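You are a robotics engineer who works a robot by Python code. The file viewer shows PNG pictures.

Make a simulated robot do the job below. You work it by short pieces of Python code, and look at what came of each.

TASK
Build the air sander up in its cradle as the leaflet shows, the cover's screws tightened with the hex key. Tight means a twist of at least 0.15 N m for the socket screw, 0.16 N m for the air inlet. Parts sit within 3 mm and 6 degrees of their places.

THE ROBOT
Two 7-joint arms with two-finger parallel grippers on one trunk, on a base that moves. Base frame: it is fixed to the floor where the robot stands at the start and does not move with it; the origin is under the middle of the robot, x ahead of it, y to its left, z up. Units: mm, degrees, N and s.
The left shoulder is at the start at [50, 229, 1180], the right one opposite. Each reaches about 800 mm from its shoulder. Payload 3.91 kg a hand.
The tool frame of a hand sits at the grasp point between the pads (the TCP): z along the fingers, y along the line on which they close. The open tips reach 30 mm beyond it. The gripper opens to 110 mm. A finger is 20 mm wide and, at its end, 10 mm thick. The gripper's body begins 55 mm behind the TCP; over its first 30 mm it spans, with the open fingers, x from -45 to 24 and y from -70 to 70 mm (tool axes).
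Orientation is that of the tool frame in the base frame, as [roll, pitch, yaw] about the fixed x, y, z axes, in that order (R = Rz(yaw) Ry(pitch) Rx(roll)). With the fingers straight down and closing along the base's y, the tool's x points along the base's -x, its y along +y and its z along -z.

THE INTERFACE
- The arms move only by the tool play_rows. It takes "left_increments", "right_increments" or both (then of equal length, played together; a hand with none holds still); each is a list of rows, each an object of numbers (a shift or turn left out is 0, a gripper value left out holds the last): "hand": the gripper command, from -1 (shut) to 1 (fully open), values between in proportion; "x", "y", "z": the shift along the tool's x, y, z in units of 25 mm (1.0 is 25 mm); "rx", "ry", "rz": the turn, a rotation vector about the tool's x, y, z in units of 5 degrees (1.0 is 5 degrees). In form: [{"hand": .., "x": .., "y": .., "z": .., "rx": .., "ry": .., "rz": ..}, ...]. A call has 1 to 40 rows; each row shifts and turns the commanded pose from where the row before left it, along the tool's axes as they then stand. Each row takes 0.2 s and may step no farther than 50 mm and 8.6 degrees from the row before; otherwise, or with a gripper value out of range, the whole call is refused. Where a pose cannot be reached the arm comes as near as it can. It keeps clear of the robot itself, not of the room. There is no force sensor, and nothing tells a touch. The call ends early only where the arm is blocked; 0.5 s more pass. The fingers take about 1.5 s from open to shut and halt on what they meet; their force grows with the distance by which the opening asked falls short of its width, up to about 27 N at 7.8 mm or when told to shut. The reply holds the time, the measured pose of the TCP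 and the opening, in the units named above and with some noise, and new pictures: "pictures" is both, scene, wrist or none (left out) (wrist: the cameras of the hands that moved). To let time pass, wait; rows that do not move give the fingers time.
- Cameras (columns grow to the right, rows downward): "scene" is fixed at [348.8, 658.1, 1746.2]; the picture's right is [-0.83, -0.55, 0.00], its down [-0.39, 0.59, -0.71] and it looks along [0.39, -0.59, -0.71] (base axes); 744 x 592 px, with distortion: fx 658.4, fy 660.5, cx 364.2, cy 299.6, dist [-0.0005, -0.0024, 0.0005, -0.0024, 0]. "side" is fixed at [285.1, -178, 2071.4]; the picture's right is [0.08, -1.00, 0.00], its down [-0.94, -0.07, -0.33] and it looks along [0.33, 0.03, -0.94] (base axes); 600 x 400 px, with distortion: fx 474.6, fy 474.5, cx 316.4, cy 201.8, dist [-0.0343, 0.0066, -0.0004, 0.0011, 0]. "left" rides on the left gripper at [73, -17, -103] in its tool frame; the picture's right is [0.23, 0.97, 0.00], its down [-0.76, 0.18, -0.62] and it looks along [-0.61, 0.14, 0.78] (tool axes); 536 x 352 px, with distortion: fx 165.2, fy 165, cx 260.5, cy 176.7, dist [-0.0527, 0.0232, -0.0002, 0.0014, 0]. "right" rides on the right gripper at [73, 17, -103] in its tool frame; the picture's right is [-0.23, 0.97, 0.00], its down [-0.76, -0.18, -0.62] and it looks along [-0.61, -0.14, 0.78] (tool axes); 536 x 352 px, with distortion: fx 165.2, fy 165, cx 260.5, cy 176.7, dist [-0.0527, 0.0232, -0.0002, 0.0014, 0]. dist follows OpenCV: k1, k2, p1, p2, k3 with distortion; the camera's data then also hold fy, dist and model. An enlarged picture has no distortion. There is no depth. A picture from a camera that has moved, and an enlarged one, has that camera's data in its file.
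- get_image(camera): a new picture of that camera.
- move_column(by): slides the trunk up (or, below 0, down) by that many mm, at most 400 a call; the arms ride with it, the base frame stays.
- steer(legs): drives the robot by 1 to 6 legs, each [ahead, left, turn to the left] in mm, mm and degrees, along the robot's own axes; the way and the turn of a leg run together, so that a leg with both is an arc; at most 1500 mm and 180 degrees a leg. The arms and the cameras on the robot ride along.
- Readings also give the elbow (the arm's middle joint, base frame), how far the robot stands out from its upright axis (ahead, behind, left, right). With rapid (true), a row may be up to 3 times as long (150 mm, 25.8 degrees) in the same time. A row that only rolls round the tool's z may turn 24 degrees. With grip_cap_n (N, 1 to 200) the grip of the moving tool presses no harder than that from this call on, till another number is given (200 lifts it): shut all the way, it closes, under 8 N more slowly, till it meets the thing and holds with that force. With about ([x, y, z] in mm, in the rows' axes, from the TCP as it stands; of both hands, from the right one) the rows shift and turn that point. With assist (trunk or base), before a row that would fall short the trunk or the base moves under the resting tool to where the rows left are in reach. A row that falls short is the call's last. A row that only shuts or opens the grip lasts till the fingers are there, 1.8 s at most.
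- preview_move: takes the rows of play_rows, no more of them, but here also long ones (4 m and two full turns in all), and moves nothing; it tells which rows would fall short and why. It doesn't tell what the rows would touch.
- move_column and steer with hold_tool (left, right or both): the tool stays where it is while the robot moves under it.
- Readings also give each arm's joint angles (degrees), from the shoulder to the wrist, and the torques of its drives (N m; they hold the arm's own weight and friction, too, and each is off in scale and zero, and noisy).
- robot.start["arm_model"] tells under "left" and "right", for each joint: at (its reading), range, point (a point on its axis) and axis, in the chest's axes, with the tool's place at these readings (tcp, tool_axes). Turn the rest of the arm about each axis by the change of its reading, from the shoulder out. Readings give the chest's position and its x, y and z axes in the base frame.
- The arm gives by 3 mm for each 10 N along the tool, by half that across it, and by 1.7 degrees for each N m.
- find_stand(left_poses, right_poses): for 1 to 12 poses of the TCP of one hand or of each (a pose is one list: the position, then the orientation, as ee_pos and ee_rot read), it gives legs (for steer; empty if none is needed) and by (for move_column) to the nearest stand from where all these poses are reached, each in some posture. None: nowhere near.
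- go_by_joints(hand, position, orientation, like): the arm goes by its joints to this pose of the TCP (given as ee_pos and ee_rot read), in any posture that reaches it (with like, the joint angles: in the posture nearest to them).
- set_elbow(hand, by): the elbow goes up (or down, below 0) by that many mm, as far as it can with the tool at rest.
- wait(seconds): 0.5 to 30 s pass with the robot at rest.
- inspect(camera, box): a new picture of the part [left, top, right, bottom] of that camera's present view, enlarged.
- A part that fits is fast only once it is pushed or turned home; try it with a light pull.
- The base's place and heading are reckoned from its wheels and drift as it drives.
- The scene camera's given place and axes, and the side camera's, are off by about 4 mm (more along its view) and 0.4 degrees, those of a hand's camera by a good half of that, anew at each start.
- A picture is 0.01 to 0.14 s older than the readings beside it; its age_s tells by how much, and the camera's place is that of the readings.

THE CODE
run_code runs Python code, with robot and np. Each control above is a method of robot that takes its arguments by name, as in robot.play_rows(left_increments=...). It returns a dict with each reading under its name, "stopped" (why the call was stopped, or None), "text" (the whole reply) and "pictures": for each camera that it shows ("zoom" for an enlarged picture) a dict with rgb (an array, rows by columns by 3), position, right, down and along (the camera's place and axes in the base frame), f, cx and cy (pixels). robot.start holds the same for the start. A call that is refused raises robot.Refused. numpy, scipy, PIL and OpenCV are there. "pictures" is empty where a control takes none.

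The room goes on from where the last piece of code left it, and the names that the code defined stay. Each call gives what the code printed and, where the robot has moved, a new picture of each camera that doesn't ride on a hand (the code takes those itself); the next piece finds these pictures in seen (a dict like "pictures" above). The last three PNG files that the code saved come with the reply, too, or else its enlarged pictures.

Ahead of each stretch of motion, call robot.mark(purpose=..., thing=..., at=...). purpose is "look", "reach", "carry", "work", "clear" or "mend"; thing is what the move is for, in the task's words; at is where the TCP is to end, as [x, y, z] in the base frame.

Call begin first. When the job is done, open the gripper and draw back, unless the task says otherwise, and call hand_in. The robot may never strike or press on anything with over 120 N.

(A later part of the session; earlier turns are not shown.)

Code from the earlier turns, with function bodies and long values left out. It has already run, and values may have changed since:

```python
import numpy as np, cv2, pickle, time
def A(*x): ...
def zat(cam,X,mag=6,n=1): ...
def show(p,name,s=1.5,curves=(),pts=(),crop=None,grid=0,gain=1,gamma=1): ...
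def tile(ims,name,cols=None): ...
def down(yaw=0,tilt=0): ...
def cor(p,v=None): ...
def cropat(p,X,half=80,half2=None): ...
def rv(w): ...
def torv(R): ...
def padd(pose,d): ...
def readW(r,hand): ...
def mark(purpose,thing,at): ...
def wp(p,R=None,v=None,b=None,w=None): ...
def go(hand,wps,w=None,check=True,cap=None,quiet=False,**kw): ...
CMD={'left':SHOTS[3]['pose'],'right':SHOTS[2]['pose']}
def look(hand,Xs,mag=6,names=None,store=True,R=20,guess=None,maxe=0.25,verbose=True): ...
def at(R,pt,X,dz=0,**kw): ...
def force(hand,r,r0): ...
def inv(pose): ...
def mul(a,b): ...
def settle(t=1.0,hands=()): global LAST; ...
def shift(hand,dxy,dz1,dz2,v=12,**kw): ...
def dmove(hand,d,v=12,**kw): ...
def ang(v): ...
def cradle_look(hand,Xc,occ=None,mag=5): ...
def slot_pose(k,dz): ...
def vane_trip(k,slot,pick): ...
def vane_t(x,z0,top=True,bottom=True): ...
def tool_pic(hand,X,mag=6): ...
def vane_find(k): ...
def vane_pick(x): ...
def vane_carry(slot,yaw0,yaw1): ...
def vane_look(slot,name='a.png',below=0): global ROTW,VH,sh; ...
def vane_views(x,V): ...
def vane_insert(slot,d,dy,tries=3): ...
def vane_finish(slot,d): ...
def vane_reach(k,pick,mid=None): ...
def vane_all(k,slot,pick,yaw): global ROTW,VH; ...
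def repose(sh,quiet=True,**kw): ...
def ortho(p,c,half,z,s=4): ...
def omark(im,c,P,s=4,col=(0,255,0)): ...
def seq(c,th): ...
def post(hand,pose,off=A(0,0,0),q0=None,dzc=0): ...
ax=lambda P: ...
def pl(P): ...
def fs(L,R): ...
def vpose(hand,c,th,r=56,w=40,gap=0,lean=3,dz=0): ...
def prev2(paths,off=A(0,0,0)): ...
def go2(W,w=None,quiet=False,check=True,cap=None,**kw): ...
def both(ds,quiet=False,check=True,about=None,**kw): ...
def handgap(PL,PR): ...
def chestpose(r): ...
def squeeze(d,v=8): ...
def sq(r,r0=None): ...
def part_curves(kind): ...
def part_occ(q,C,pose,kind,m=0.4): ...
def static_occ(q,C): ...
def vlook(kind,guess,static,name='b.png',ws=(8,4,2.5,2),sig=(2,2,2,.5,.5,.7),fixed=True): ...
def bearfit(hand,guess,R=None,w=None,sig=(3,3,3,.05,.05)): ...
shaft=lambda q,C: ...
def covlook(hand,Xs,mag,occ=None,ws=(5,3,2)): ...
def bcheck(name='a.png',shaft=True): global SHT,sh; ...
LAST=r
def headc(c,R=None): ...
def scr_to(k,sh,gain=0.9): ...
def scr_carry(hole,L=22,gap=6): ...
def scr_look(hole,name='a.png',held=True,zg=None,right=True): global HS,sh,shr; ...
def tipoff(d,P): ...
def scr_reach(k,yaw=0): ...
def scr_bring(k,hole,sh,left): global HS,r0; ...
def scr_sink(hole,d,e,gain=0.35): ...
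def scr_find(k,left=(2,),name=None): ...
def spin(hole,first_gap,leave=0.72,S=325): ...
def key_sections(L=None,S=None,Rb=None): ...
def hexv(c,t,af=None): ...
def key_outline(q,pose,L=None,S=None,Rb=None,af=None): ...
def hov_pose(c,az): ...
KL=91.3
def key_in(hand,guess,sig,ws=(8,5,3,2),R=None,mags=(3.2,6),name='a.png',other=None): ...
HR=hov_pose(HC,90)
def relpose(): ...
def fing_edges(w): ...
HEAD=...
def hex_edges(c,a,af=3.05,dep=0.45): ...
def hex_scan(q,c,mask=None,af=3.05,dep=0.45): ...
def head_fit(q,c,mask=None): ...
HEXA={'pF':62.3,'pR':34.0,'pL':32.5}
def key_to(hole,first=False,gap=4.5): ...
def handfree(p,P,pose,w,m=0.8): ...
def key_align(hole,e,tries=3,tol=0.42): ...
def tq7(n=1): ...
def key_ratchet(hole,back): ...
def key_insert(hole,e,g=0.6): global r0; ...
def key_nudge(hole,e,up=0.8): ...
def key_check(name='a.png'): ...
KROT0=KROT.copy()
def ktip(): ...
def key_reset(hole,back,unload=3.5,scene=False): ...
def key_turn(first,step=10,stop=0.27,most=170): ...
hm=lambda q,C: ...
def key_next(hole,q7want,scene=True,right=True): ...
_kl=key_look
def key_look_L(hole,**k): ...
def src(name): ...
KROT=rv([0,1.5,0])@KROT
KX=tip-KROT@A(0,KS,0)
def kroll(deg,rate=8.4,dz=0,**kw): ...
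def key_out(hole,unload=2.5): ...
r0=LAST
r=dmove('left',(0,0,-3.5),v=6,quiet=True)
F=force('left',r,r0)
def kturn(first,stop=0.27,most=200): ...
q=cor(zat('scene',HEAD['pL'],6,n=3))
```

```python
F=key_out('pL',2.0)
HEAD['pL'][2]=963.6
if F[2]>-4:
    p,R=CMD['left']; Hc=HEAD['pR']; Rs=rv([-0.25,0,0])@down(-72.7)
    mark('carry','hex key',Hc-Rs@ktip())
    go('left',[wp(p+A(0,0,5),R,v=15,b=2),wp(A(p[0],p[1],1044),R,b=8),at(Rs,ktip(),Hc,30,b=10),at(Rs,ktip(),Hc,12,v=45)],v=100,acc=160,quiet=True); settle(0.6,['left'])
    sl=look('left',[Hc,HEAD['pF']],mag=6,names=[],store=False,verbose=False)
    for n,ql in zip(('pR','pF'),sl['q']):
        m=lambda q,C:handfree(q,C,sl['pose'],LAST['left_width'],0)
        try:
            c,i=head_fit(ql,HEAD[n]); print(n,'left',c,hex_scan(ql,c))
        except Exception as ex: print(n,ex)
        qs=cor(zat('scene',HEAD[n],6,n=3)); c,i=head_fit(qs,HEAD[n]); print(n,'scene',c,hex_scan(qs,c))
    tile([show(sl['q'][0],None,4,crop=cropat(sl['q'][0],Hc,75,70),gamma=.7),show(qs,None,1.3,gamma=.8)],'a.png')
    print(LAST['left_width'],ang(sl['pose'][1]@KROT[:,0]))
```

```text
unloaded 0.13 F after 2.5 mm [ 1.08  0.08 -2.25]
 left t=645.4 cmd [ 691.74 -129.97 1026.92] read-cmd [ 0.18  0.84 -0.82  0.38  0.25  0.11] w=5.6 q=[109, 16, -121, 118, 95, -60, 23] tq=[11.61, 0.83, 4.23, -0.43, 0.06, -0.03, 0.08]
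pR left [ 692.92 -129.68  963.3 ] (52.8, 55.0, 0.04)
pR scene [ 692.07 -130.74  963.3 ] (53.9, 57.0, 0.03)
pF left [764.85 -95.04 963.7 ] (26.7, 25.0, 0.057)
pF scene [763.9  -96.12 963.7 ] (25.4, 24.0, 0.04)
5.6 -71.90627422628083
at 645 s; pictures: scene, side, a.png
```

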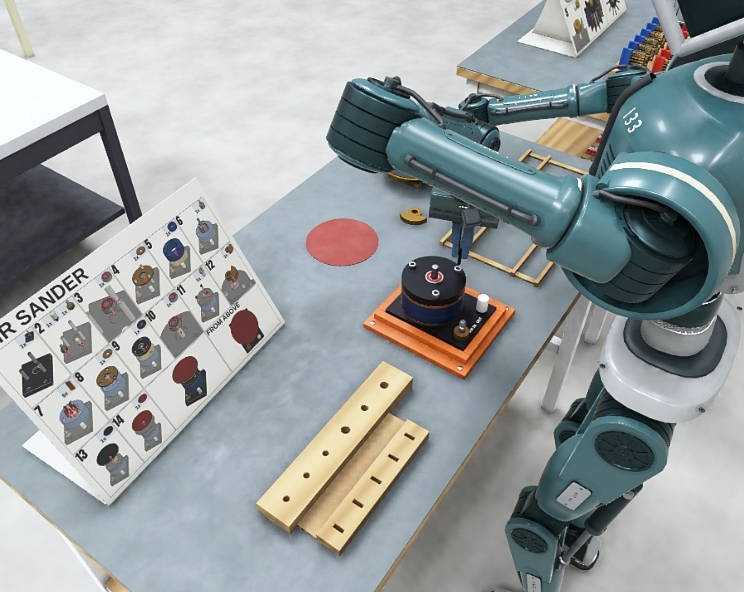

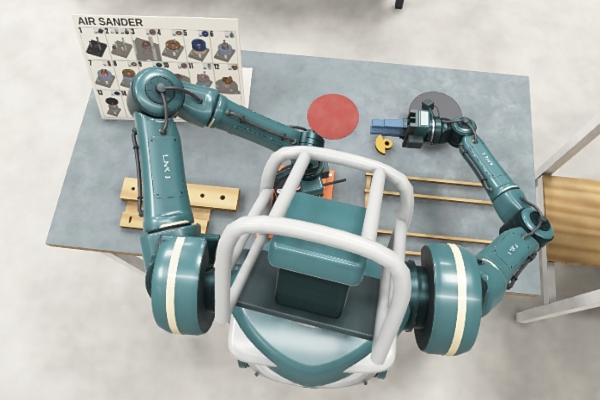

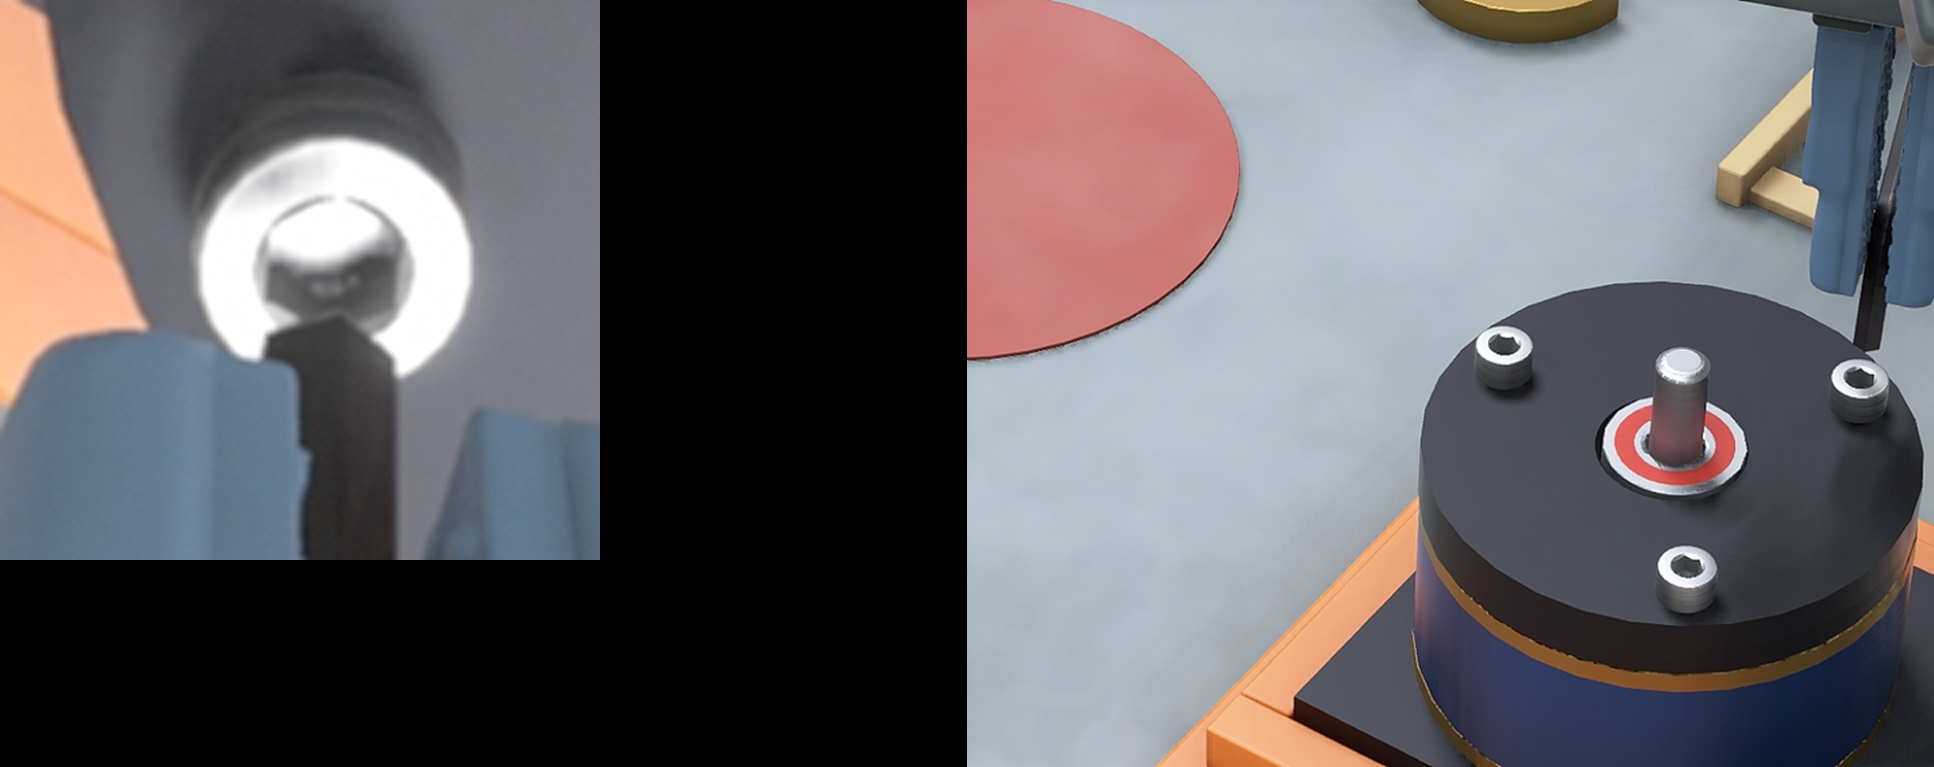

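```python
HEXA['pR']=-66.7; HEXA['pF']=26.0
off=(ang(down(0)@KROT[:,0])+180)%360-180; print(off)
Rs=rv([-0.25,0,0])@down(HEXA['pR']-off+0.1)
go('left',[at(Rs,ktip(),Hc+A(0.3,0.2,0),3.5)],v=16,quiet=True); settle(0.5)
e,sl=_kl('pR',scene=True,free=(.4,.3,.8))
```

```text
0.6568737380076755
 tip - socket [-0.88  0.56  2.44] yaw err 0.0 tip in tool [-0.97  0.36 51.73] [(31, 38), (24, 96), (44, 71)] 279 251 [0.14 0.17 0.45] seen-cmd [-1.63  0.5  -0.96] tq7 0.05
at 647 s; pictures: scene, side, a.png
```

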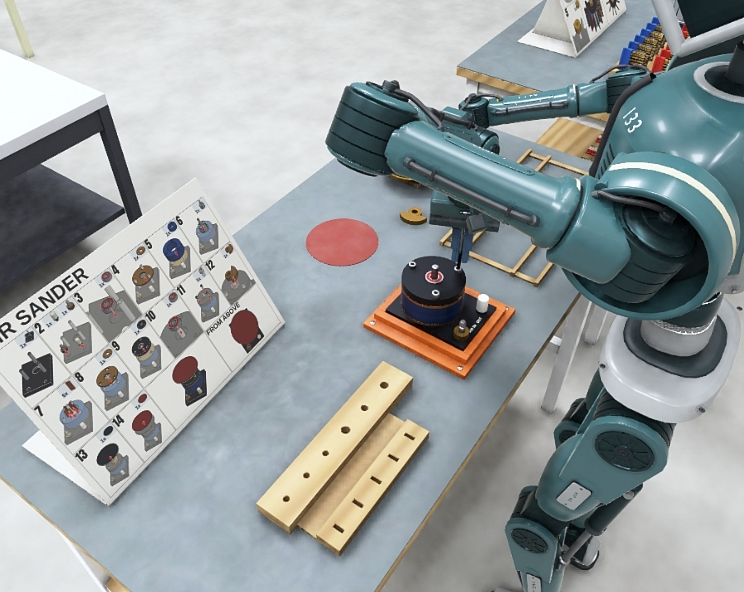

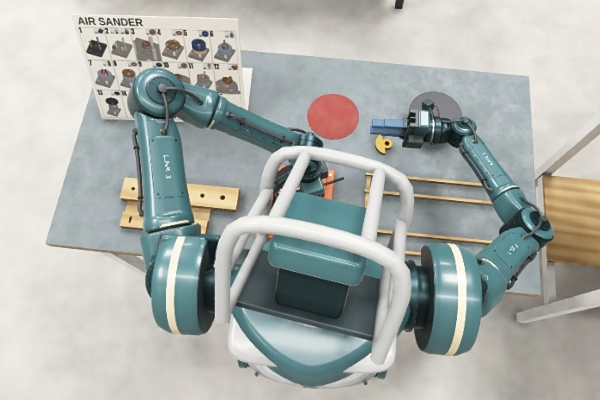

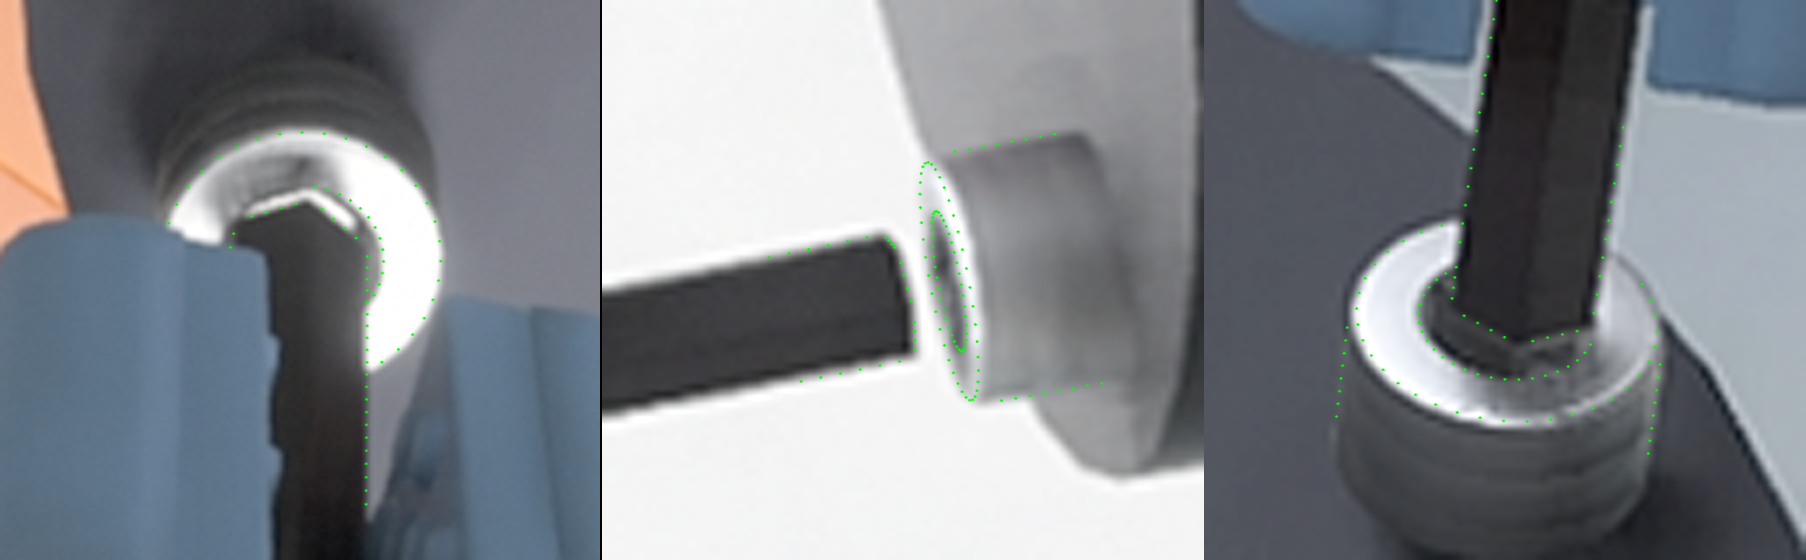

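```python
def key_look(hole,**k): return _kl(hole,**{**dict(scene=True,right=True),**k})
mark('work','socket screw',CMD['left'][0]-A(0,0,7))
def kin(hole,e):
    global r0
    for t in range(3):
        if np.linalg.norm(e[:2])<0.45: break
        dmove('left',(-e[0]*0.75,-e[1]*0.75,-max(0.1,e[2]-1.3)),v=5,quiet=True); settle(0.5); e,sl=key_look(hole)
    r0=LAST; shift('left',-e[:2]*0.5,min(1.0,e[2]/2),e[2]+2.2,v=5,quiet=True); r=settle(0.5); F=force('left',r,r0); print('F',F); e,sl=key_look(hole)
    if e[2]<-0.9 and F[2]<2.2 and np.linalg.norm(e[:2])<0.5:
        r=dmove('left',(0,0,-(4.7+e[2])),v=6,quiet=True); F=force('left',r,r0); print('F',F); return e,F[2]<7
    return e,False
e,ok=kin('pR',e); print(ok)
```

```text
tip - socket [-0.26 -0.32  1.53] yaw err 0.2 tip in tool [-0.97  0.4  51.84] [(30, 22), (26, 96), (48, 69)] 264 232 [0.09 0.11 0.23] seen-cmd [-1.67  0.01 -0.62] tq7 0.07
F [-0.03 -0.51 -0.24]
 tip - socket [ 0.05  0.11 -0.99] yaw err 0.1 tip in tool [-0.99  0.42 51.84] [(20, 23), (19, 69), (36, 70)] 225 196 [0.17 0.22 0.59] seen-cmd [-1.54  0.31  0.59] tq7 0.07
F [-0.45  0.52  4.16]
True
at 651 s; pictures: scene, side, a.png
```

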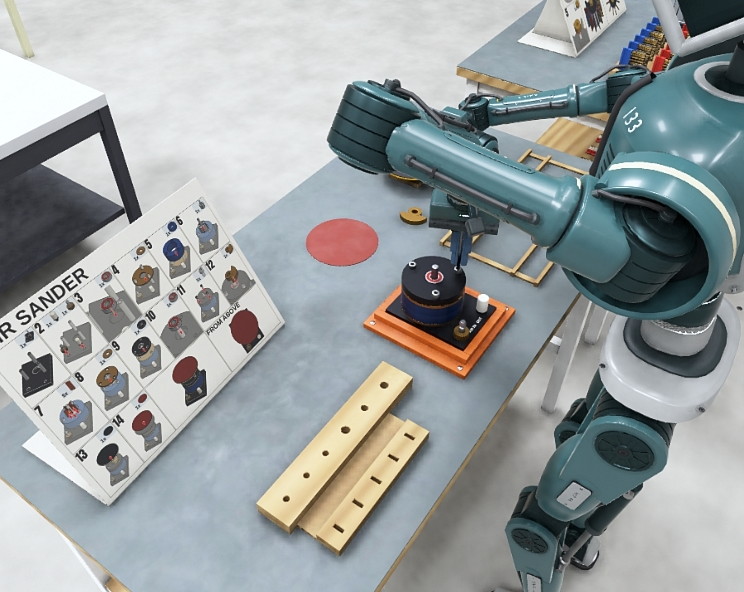

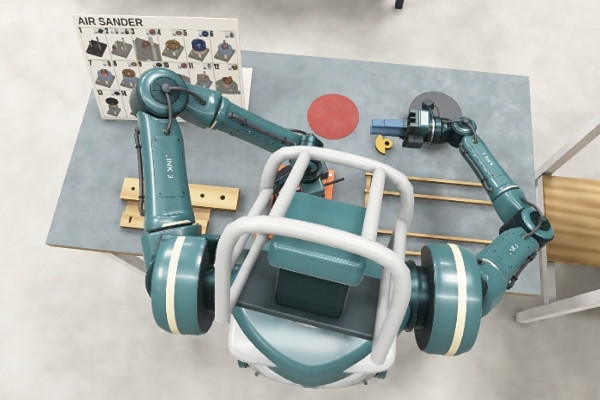

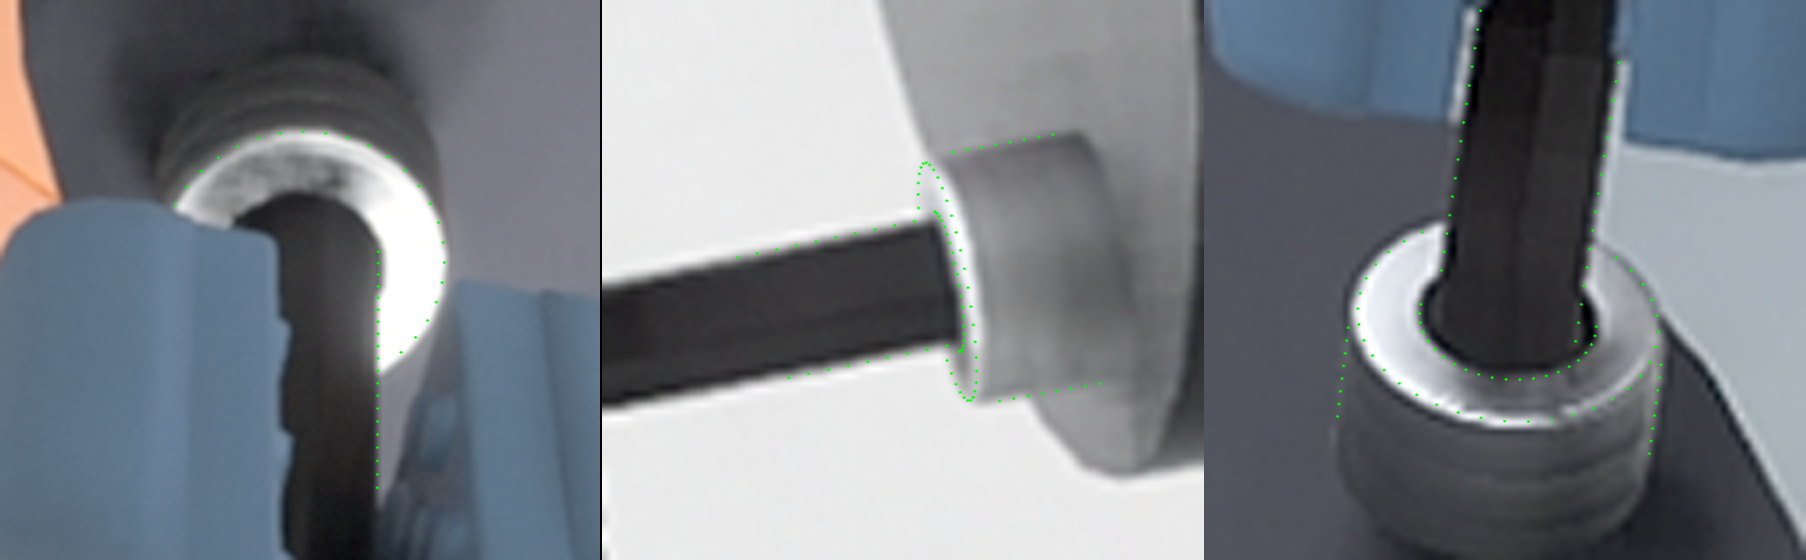

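```python
def kproof(first=6,step=3,stop=0.24,most=60):
    log=[]; a=0; w0=LAST['left_width']; s=first
    while a<most:
        kroll(s); a+=s; log.append((a,tq7(),LAST['left_width'])); t=0.07-log[-1][1]
        if t>=stop or LAST['left_width']>w0+0.35: break
        s=step if a<12 else 6
    print(log,'q7',LAST['left_joint angles'][6],force('left',LAST,r0)); return a
a=kproof()
```

```text
[(6, -0.06, 5.7), (9, -0.18, 5.7)] q7 20.9 [-1.27  0.66  2.85]
at 652 s; pictures: scene, side
```

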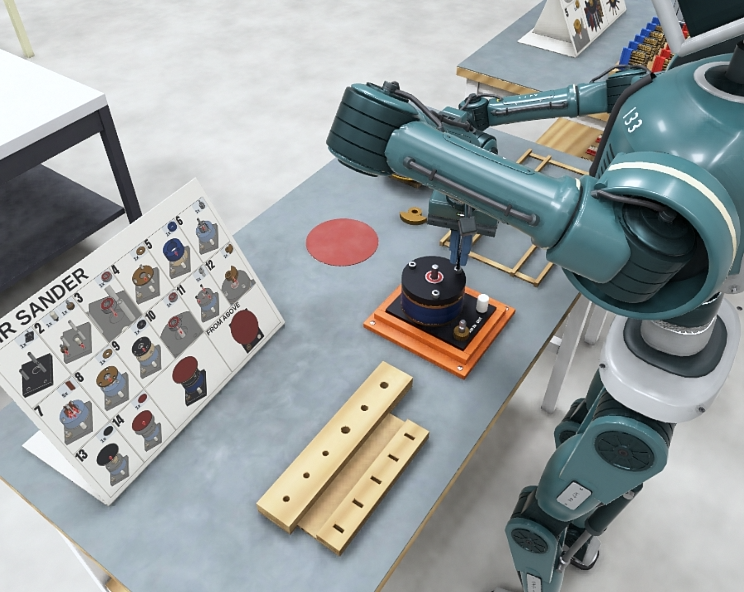

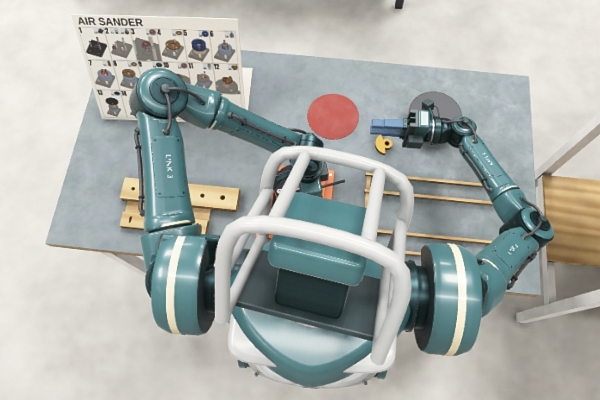

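```python
F=key_out('pR',8.0)
if F[2]>-4:
    p,R=CMD['left']; Hc=HEAD['pF']; HEXA['pF']=-34.0; Rs=rv([-0.25,0,0])@down(HEXA['pF']-off+0.1)
    mark('carry','hex key',Hc-Rs@ktip())
    go('left',[wp(p+A(0,0,5),R,v=15,b=2),wp(A(p[0],p[1],1044),R,b=8),at(Rs,ktip(),Hc,30,b=10),at(Rs,ktip(),Hc,12,v=45,b=3),at(Rs,ktip(),Hc+A(0.6,0,0),4,v=14)],v=100,acc=160,quiet=True); settle(0.6,['left'])
    e,sl=key_look('pF',free=(.3,.3,.5))
```

```text
unloaded 0.12 F after 2.5 mm [ 0.92  2.35 -2.45]
 left t=657.2 cmd [ 763.75  -95.33 1019.54] read-cmd [-0.81 -0.72 -0.34  0.17  0.06  0.27] w=5.5 q=[108, 21, -124, 107, 100, -59, 44] tq=[12.88, 0.35, 4.54, -0.67, 0.06, -0.01, 0.09]
 tip - socket [-0.19 -0.25  3.37] yaw err 0.3 tip in tool [-0.76  0.36 51.91] [(30, 49), (53, 96), (40, 75)] 315 282 [0.16 0.08 0.36] seen-cmd [-0.5  -0.47 -0.56] tq7 0.09
at 657 s; pictures: scene, side, a.png
```

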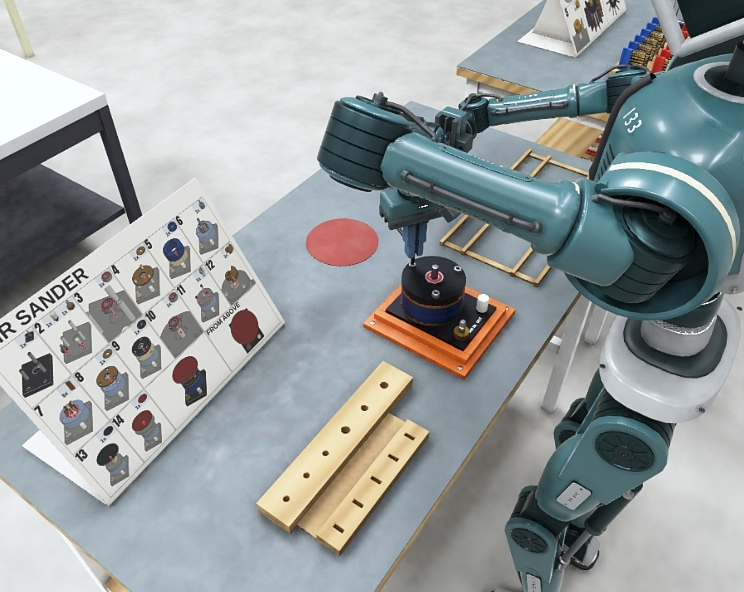

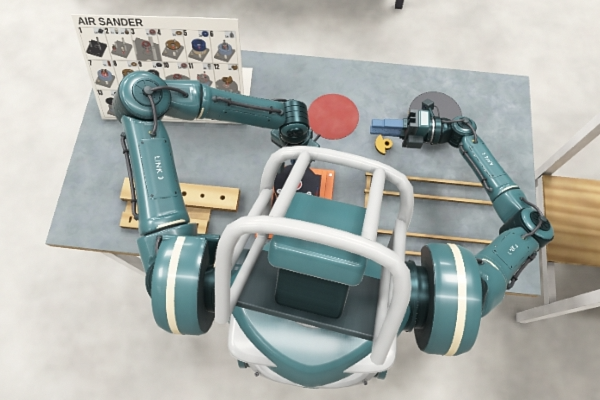

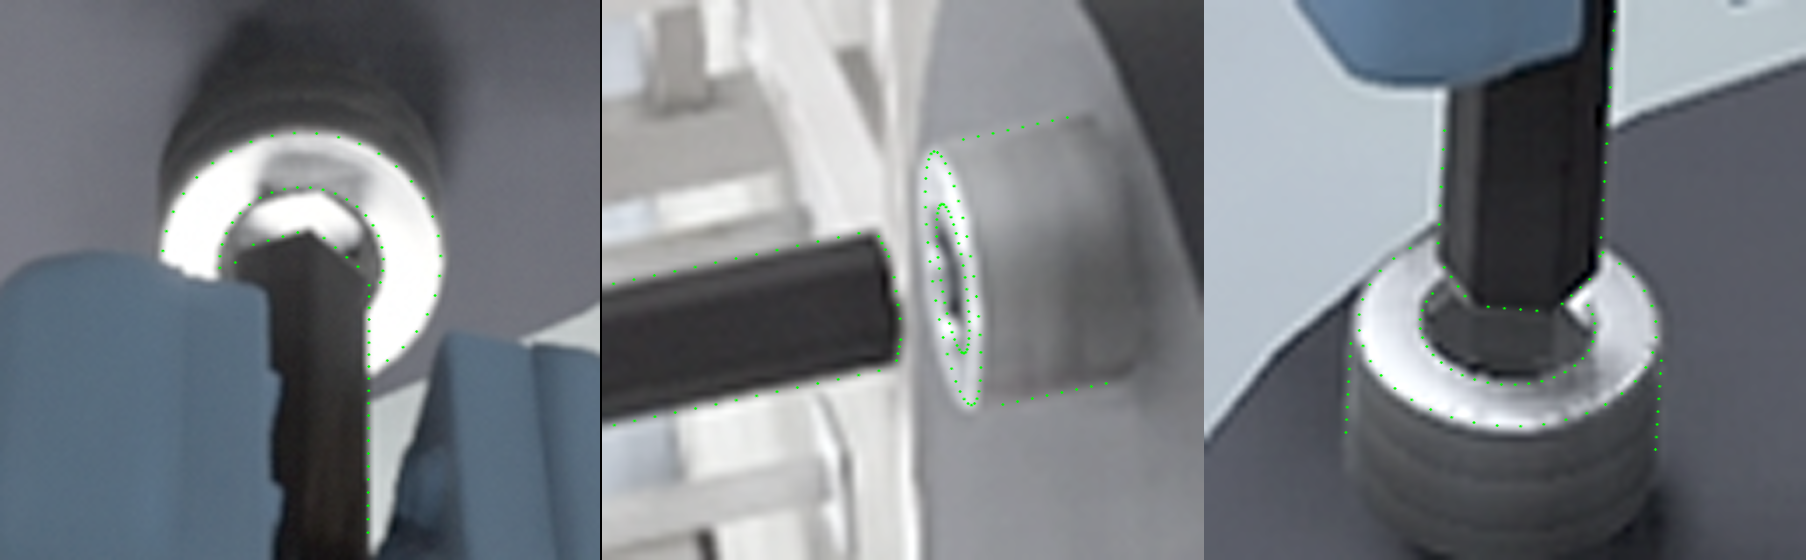

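```python
mark('work','socket screw',CMD['left'][0]-A(0,0,8))
e,ok=kin('pF',e); print(ok)
if ok: a=kproof()
```

```text
F [ 1.82 -2.72  2.16]
 tip - socket [-0.13  0.07 -2.81] yaw err 0.4 tip in tool [-0.72  0.35 51.91] [(18, 34), (34, 67), (22, 70)] 238 217 [0.16 0.09 0.37] seen-cmd [-0.53 -0.05 -1.17] tq7 0.08
F [ 1.29 -2.24  3.88]
True
[(6, 0.02, 5.5), (9, -0.1, 5.5), (12, -0.2, 5.7)] q7 33.6 [ 2.89 -1.59  1.38]
at 662 s; pictures: scene, side, a.png
```

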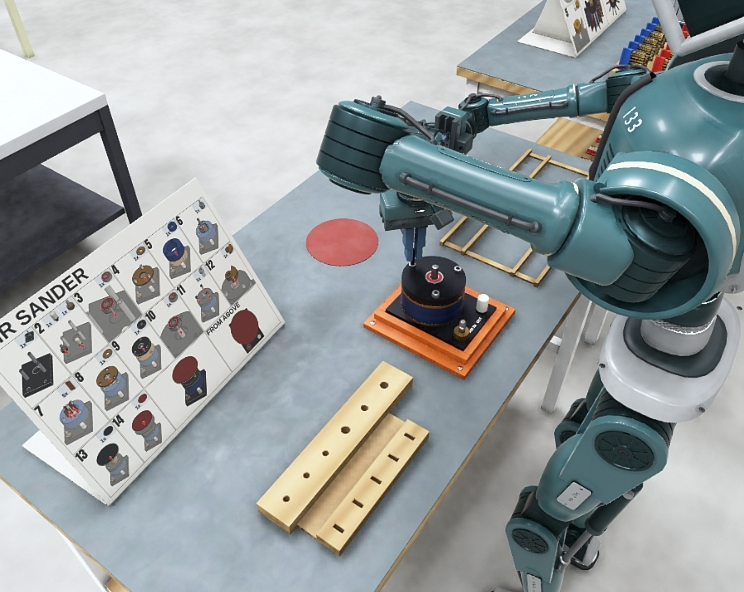

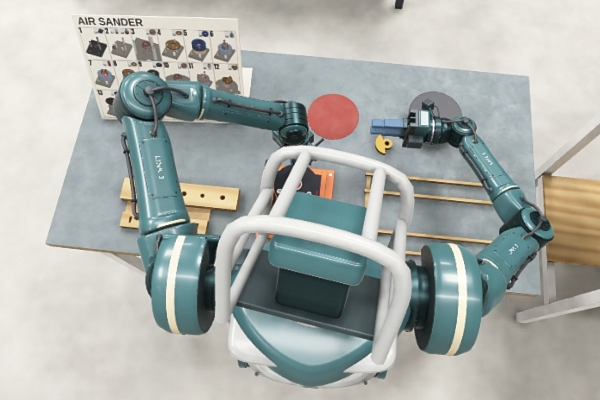

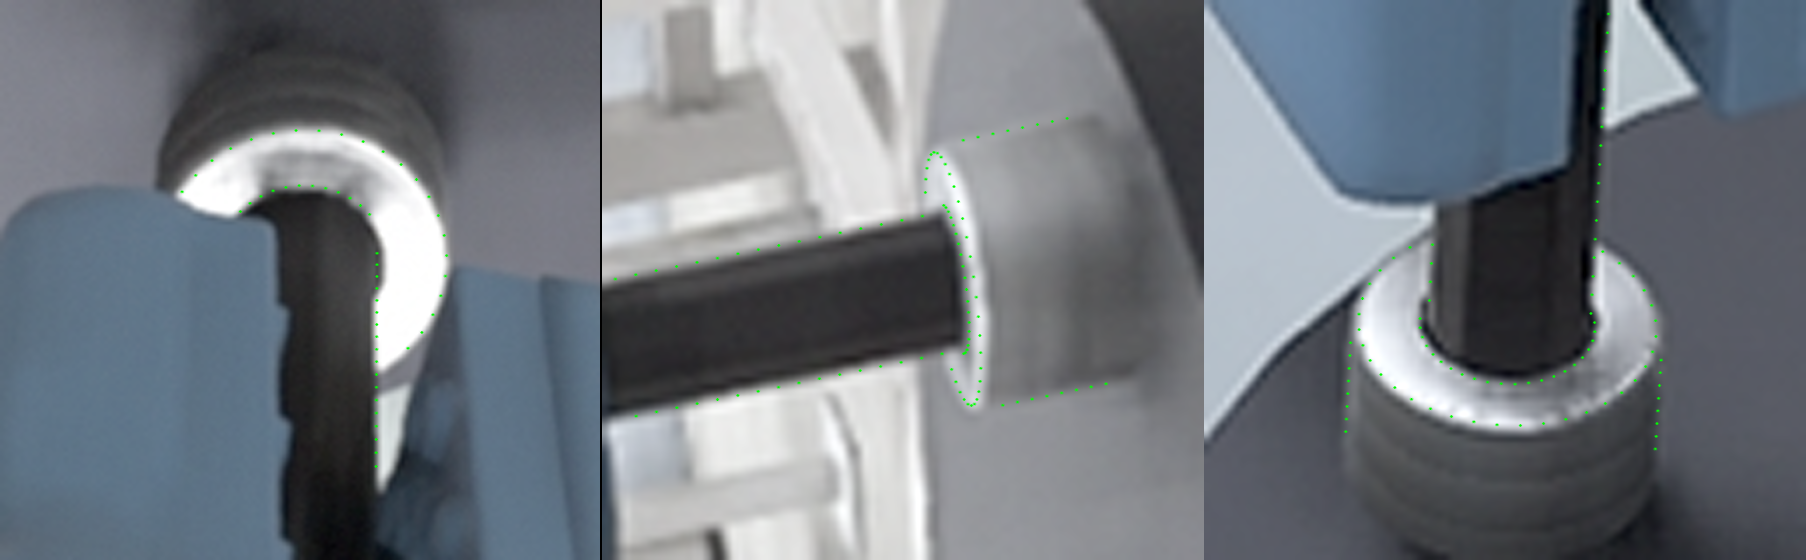

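```python
F=key_out('pF',8.5)
RK=down(0)@KROT0; RLh=RK@KROT.T; HLn=(A(780,-220,1040)-RLh@KX,RLh); print(HLn,torv(RLh@down(0).T))
if F[2]>-4:
    p,R=CMD['left']; mark('carry','hex key',HLn[0])
    go2({'left':[wp(p+A(0,0,5),R,v=15,b=2),wp(A(p[0],p[1],1050),R,b=14),wp(*HLn)],'right':[wp(HR[0]-A(0,22,0),HR[1])]},v=130,acc=200,quiet=True); settle(0.6,['left','right'])
    Kw=mul(readW(LAST,'left'),(KX,KROT)); g=mul(inv(readW(LAST,'right')),Kw); print(g)
    KGR=key_in('right',g,[2,2,2,1,1,1],other=(mul(inv(readW(LAST,'right')),readW(LAST,'left')),LAST['left_width']))
    x=key_check('b.png')
```

```text
unloaded 0.08 F after 2.5 mm [-1.01  1.37  0.46]
(array([ 777.27, -219.23, 1059.84]), array([[-1.  ,  0.01,  0.04],
       [ 0.01,  1.  , -0.02],
       [-0.04, -0.02, -1.  ]])) [-1.21 -2.21 -0.63]
 left t=667.1 cmd [ 777.27 -219.23 1059.84] read-cmd [-0.67  0.45 -0.64  0.1  -0.08 -0.08] w=5.5 q=[110, 1, -119, 92, 110, -62, 80] tq=[12.77, 1.36, 4.35, -1.87, 0.02, 0.01, 0.07]
 right t=667.1 cmd [ 854.6 -269.1 1040. ] read-cmd [-3.22  0.12  0.1   0.   -0.1   0.31] w=22.0 q=[45, 40, -62, 75, -24, 62, -13] tq=[14.11, 3.57, 4.21, 1.04, 0.95, 0.57, -0.17]
(array([-71.75,   0.61,  49.85]), array([[ 1.  , -0.  ,  0.01],
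       [ 0.  ,  1.  , -0.  ],
       [-0.01,  0.  ,  1.  ]]))
 key in right [-69.42  -0.76  51.32] turn [-0.09 -0.22 -1.68] {'n': 80, 'good': 67, 'med': 0.52, 'sd': array([0.66, 0.29, 1.55, 0.99, 0.95, 0.28])}
shift [-1.56 -0.14 -0.07] turn about handle, short arm, normal [ 0.07 -1.59 -2.55] {'n': 185, 'good': 154, 'med': 0.16, 'sd': array([0.31, 0.63, 0.49, 0.59, 0.34, 0.14, 0.34, 0.84, 0.42])}
at 667 s; pictures: scene, side, a.png, b.png
```

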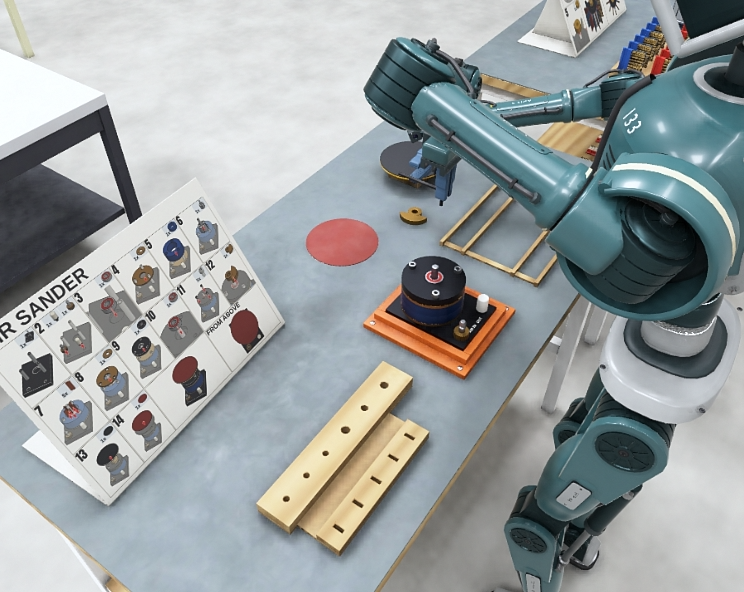

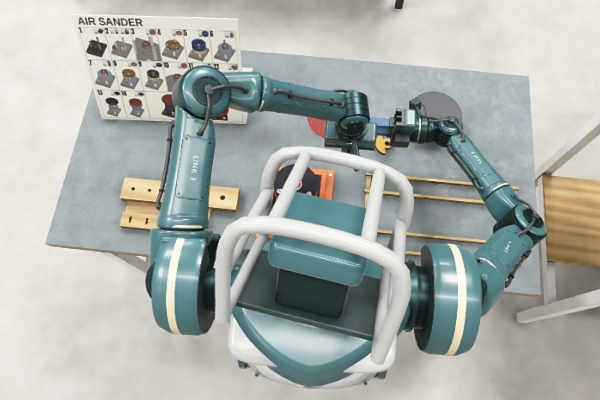

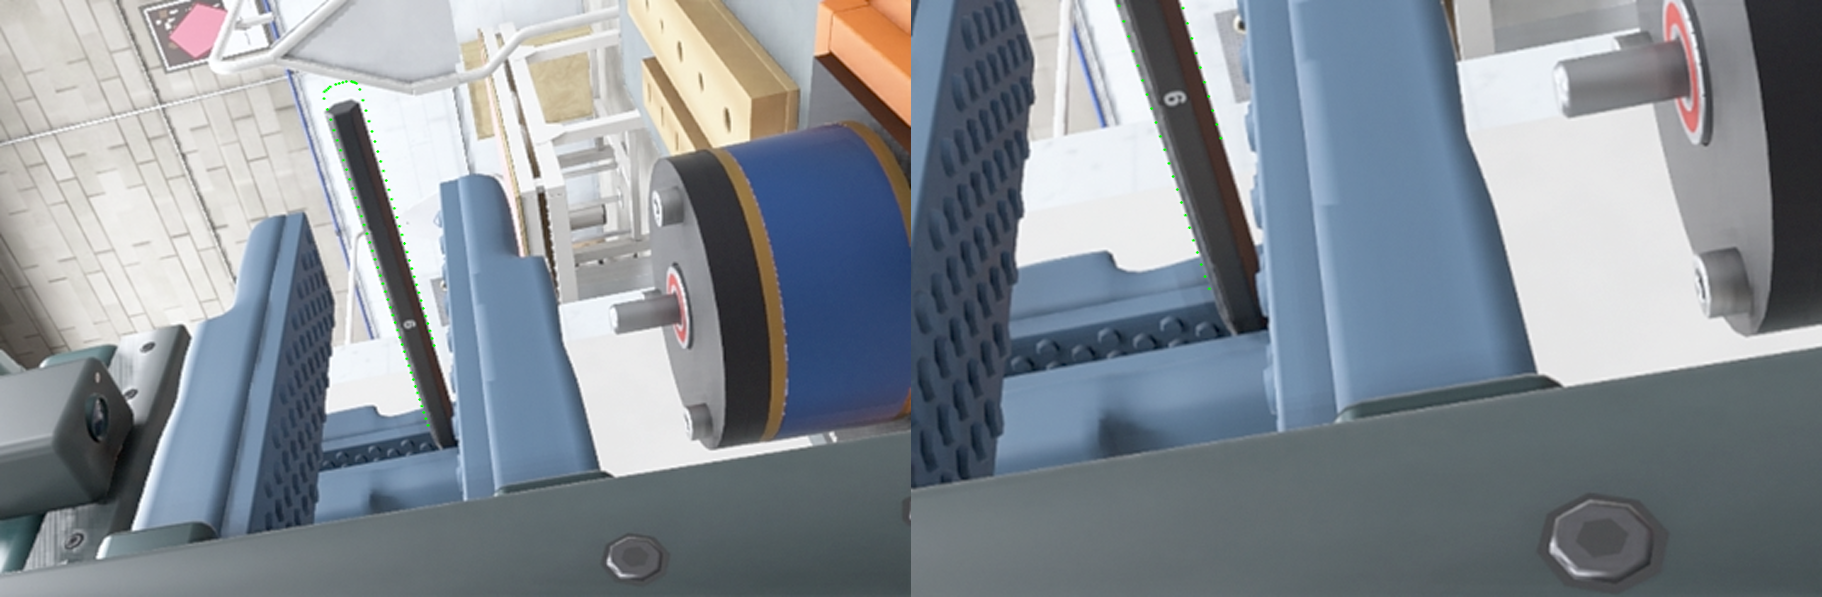

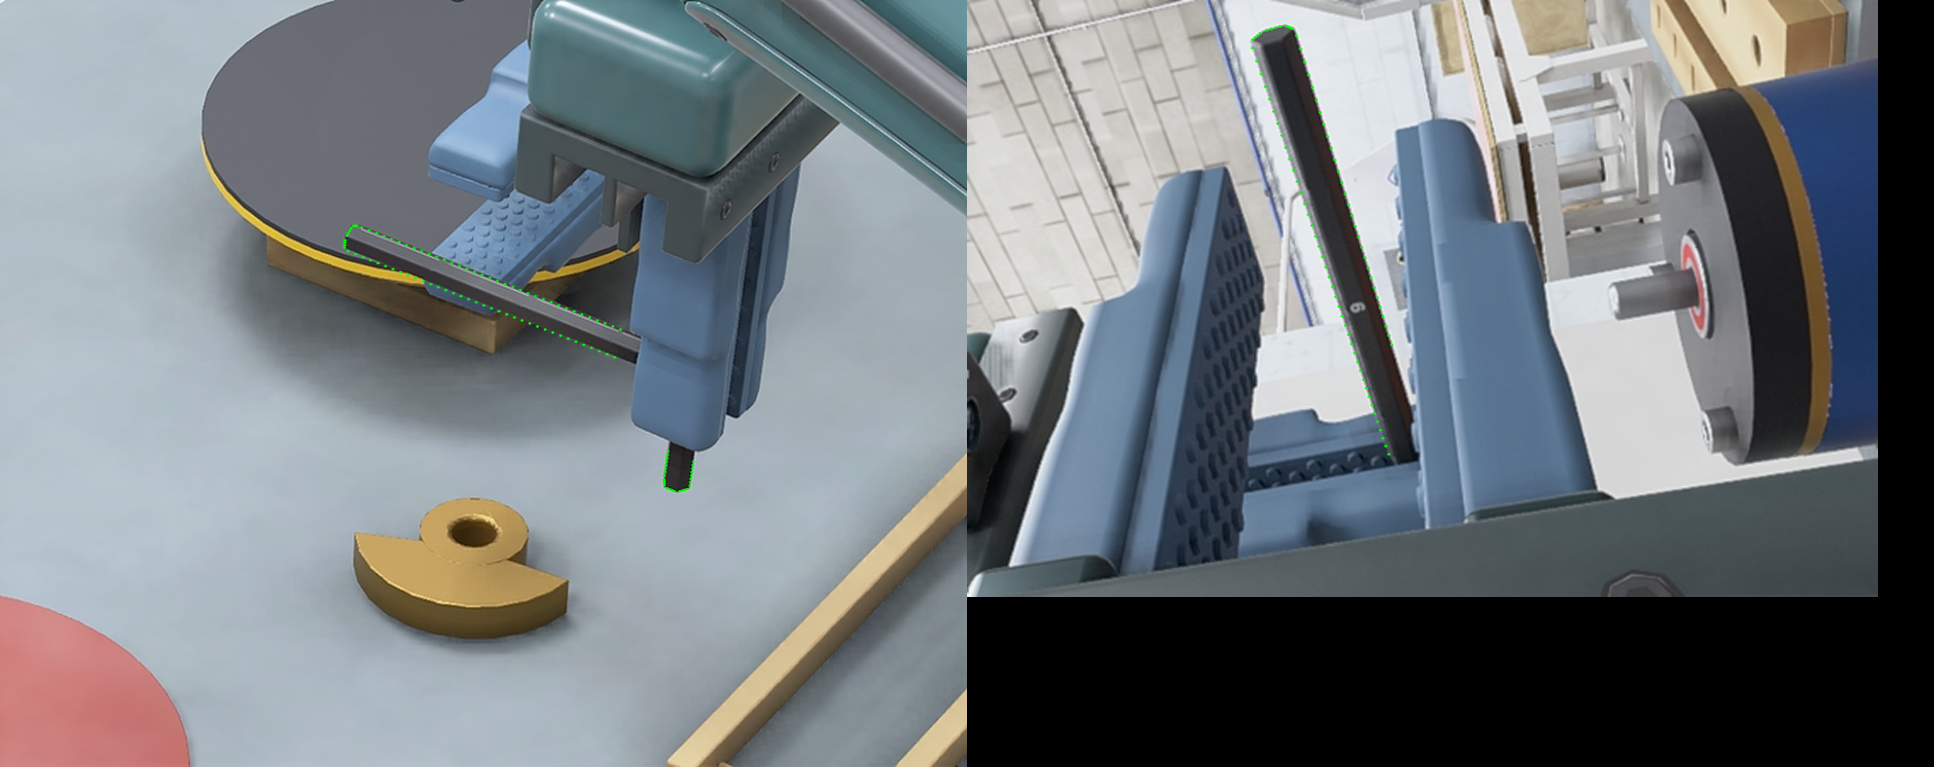

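```python
print(x)
Kw=mul(readW(LAST,'left'),(KX,KROT)); Kw2=padd(Kw,np.r_[x[:3],Kw[1]@x[3:6]])
g=mul(inv(readW(LAST,'right')),(Kw2[0]+x[6:9],Kw2[1])); print(g)
KGR=key_in('right',g,[1,1,1,1,.5,.5],ws=(6,4,3,2),other=(mul(inv(readW(LAST,'right')),readW(LAST,'left')),LAST['left_width'])); print(KGR, 'handle at finger',KGR[0]+KGR[1]@A(72,0,0))
print(mul(inv(readW(LAST,'left')),Kw2), KL)
```

```text
[-1.56 -0.14 -0.07  0.07 -1.59 -2.55 -0.07 -0.08  0.96]
(array([-73.39,  -0.29,  49.64]), array([[ 1.  ,  0.04, -0.02],
       [-0.04,  1.  , -0.  ],
       [ 0.02,  0.  ,  1.  ]]))
 key in right [-72.97   0.14  49.76] turn [ 0.04  0.   -0.18] {'n': 125, 'good': 123, 'med': 0.11, 'sd': array([0.35, 0.15, 0.82, 0.97, 0.47, 0.12])}
(array([-72.97,   0.14,  49.76]), array([[ 1.  ,  0.05, -0.02],
       [-0.05,  1.  , -0.  ],
       [ 0.02,  0.  ,  1.  ]])) handle at finger [-1.07 -3.27 51.26]
(array([-0.4 , -0.48, 19.95]), array([[-1.  , -0.01,  0.04],
       [ 0.04,  0.02,  1.  ],
       [-0.01,  1.  , -0.02]])) 91.3
at 667 s; pictures: a.png
```

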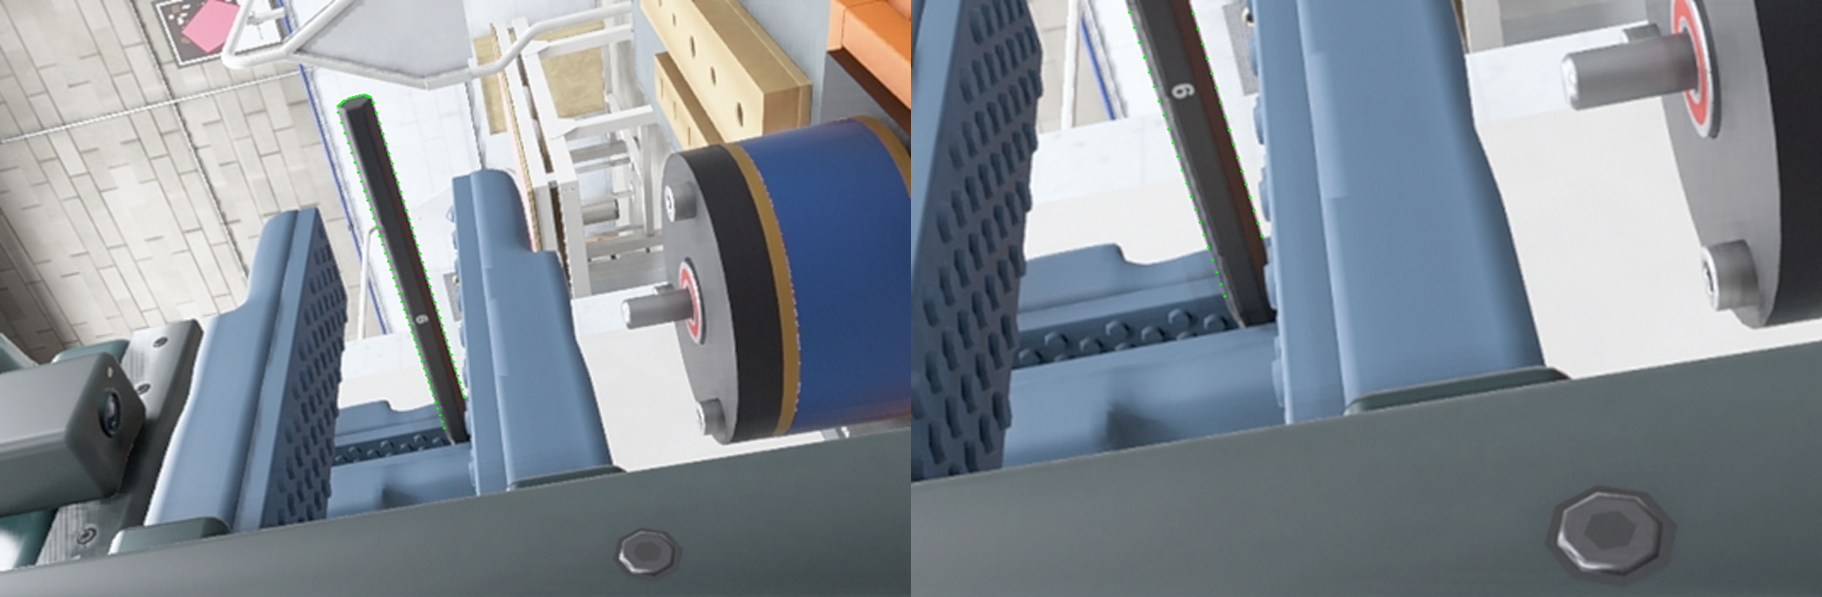

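```python
PR=readW(LAST,'right'); Kw=mul(PR,KGR); dR=PR[1]@Kw[1].T; print(torv(dR))
p,R=CMD['left']; c=Kw[0]; Ln=(c+dR@(p-c),dR@R)
Rn=(CMD['right'][0]+CMD['right'][1]@A(0,KGR[0][1],KGR[0][2]-26.7),CMD['right'][1])
mark('reach','hex key',Rn[0])
go2({'left':[wp(*Ln)],'right':[wp(*Rn)]},v=35,quiet=True); settle(0.5,['left','right'])
KGR=key_in('right',(A(-73,0,26.7),np.eye(3)),[2,1.5,1.5,1,.7,.7],ws=(10,6,3,2),other=(mul(inv(readW(LAST,'right')),readW(LAST,'left')),LAST['left_width'])); print('handle at finger',KGR[0]+KGR[1]@A(72,0,0))
```

```text
[-0.21  2.71 -1.2 ]
 left t=668.8 cmd [ 778.23 -219.15 1059.85] read-cmd [-0.03  0.98  0.15 -0.03  0.21  0.31] w=5.5 q=[109, 2, -118, 89, 112, -64, 76] tq=[13.06, 0.83, 4.48, -1.72, 0.07, 0.04, 0.05]
 right t=668.8 cmd [ 854.6  -246.04 1039.86] read-cmd [-3.45  1.16 -0.76  0.   -0.1   0.31] w=22.0 q=[45, 38, -62, 76, -26, 59, -13] tq=[14.77, 2.61, 4.31, 1.26, 0.91, 0.51, -0.16]
 key in right [-71.43  -1.99  26.44] turn [0.04 0.02 0.07] {'n': 115, 'good': 107, 'med': 0.2, 'sd': array([0.5 , 0.2 , 1.03, 0.98, 0.65, 0.14])}
handle at finger [ 0.57 -1.9  26.42]
at 669 s; pictures: scene, side, a.png
```

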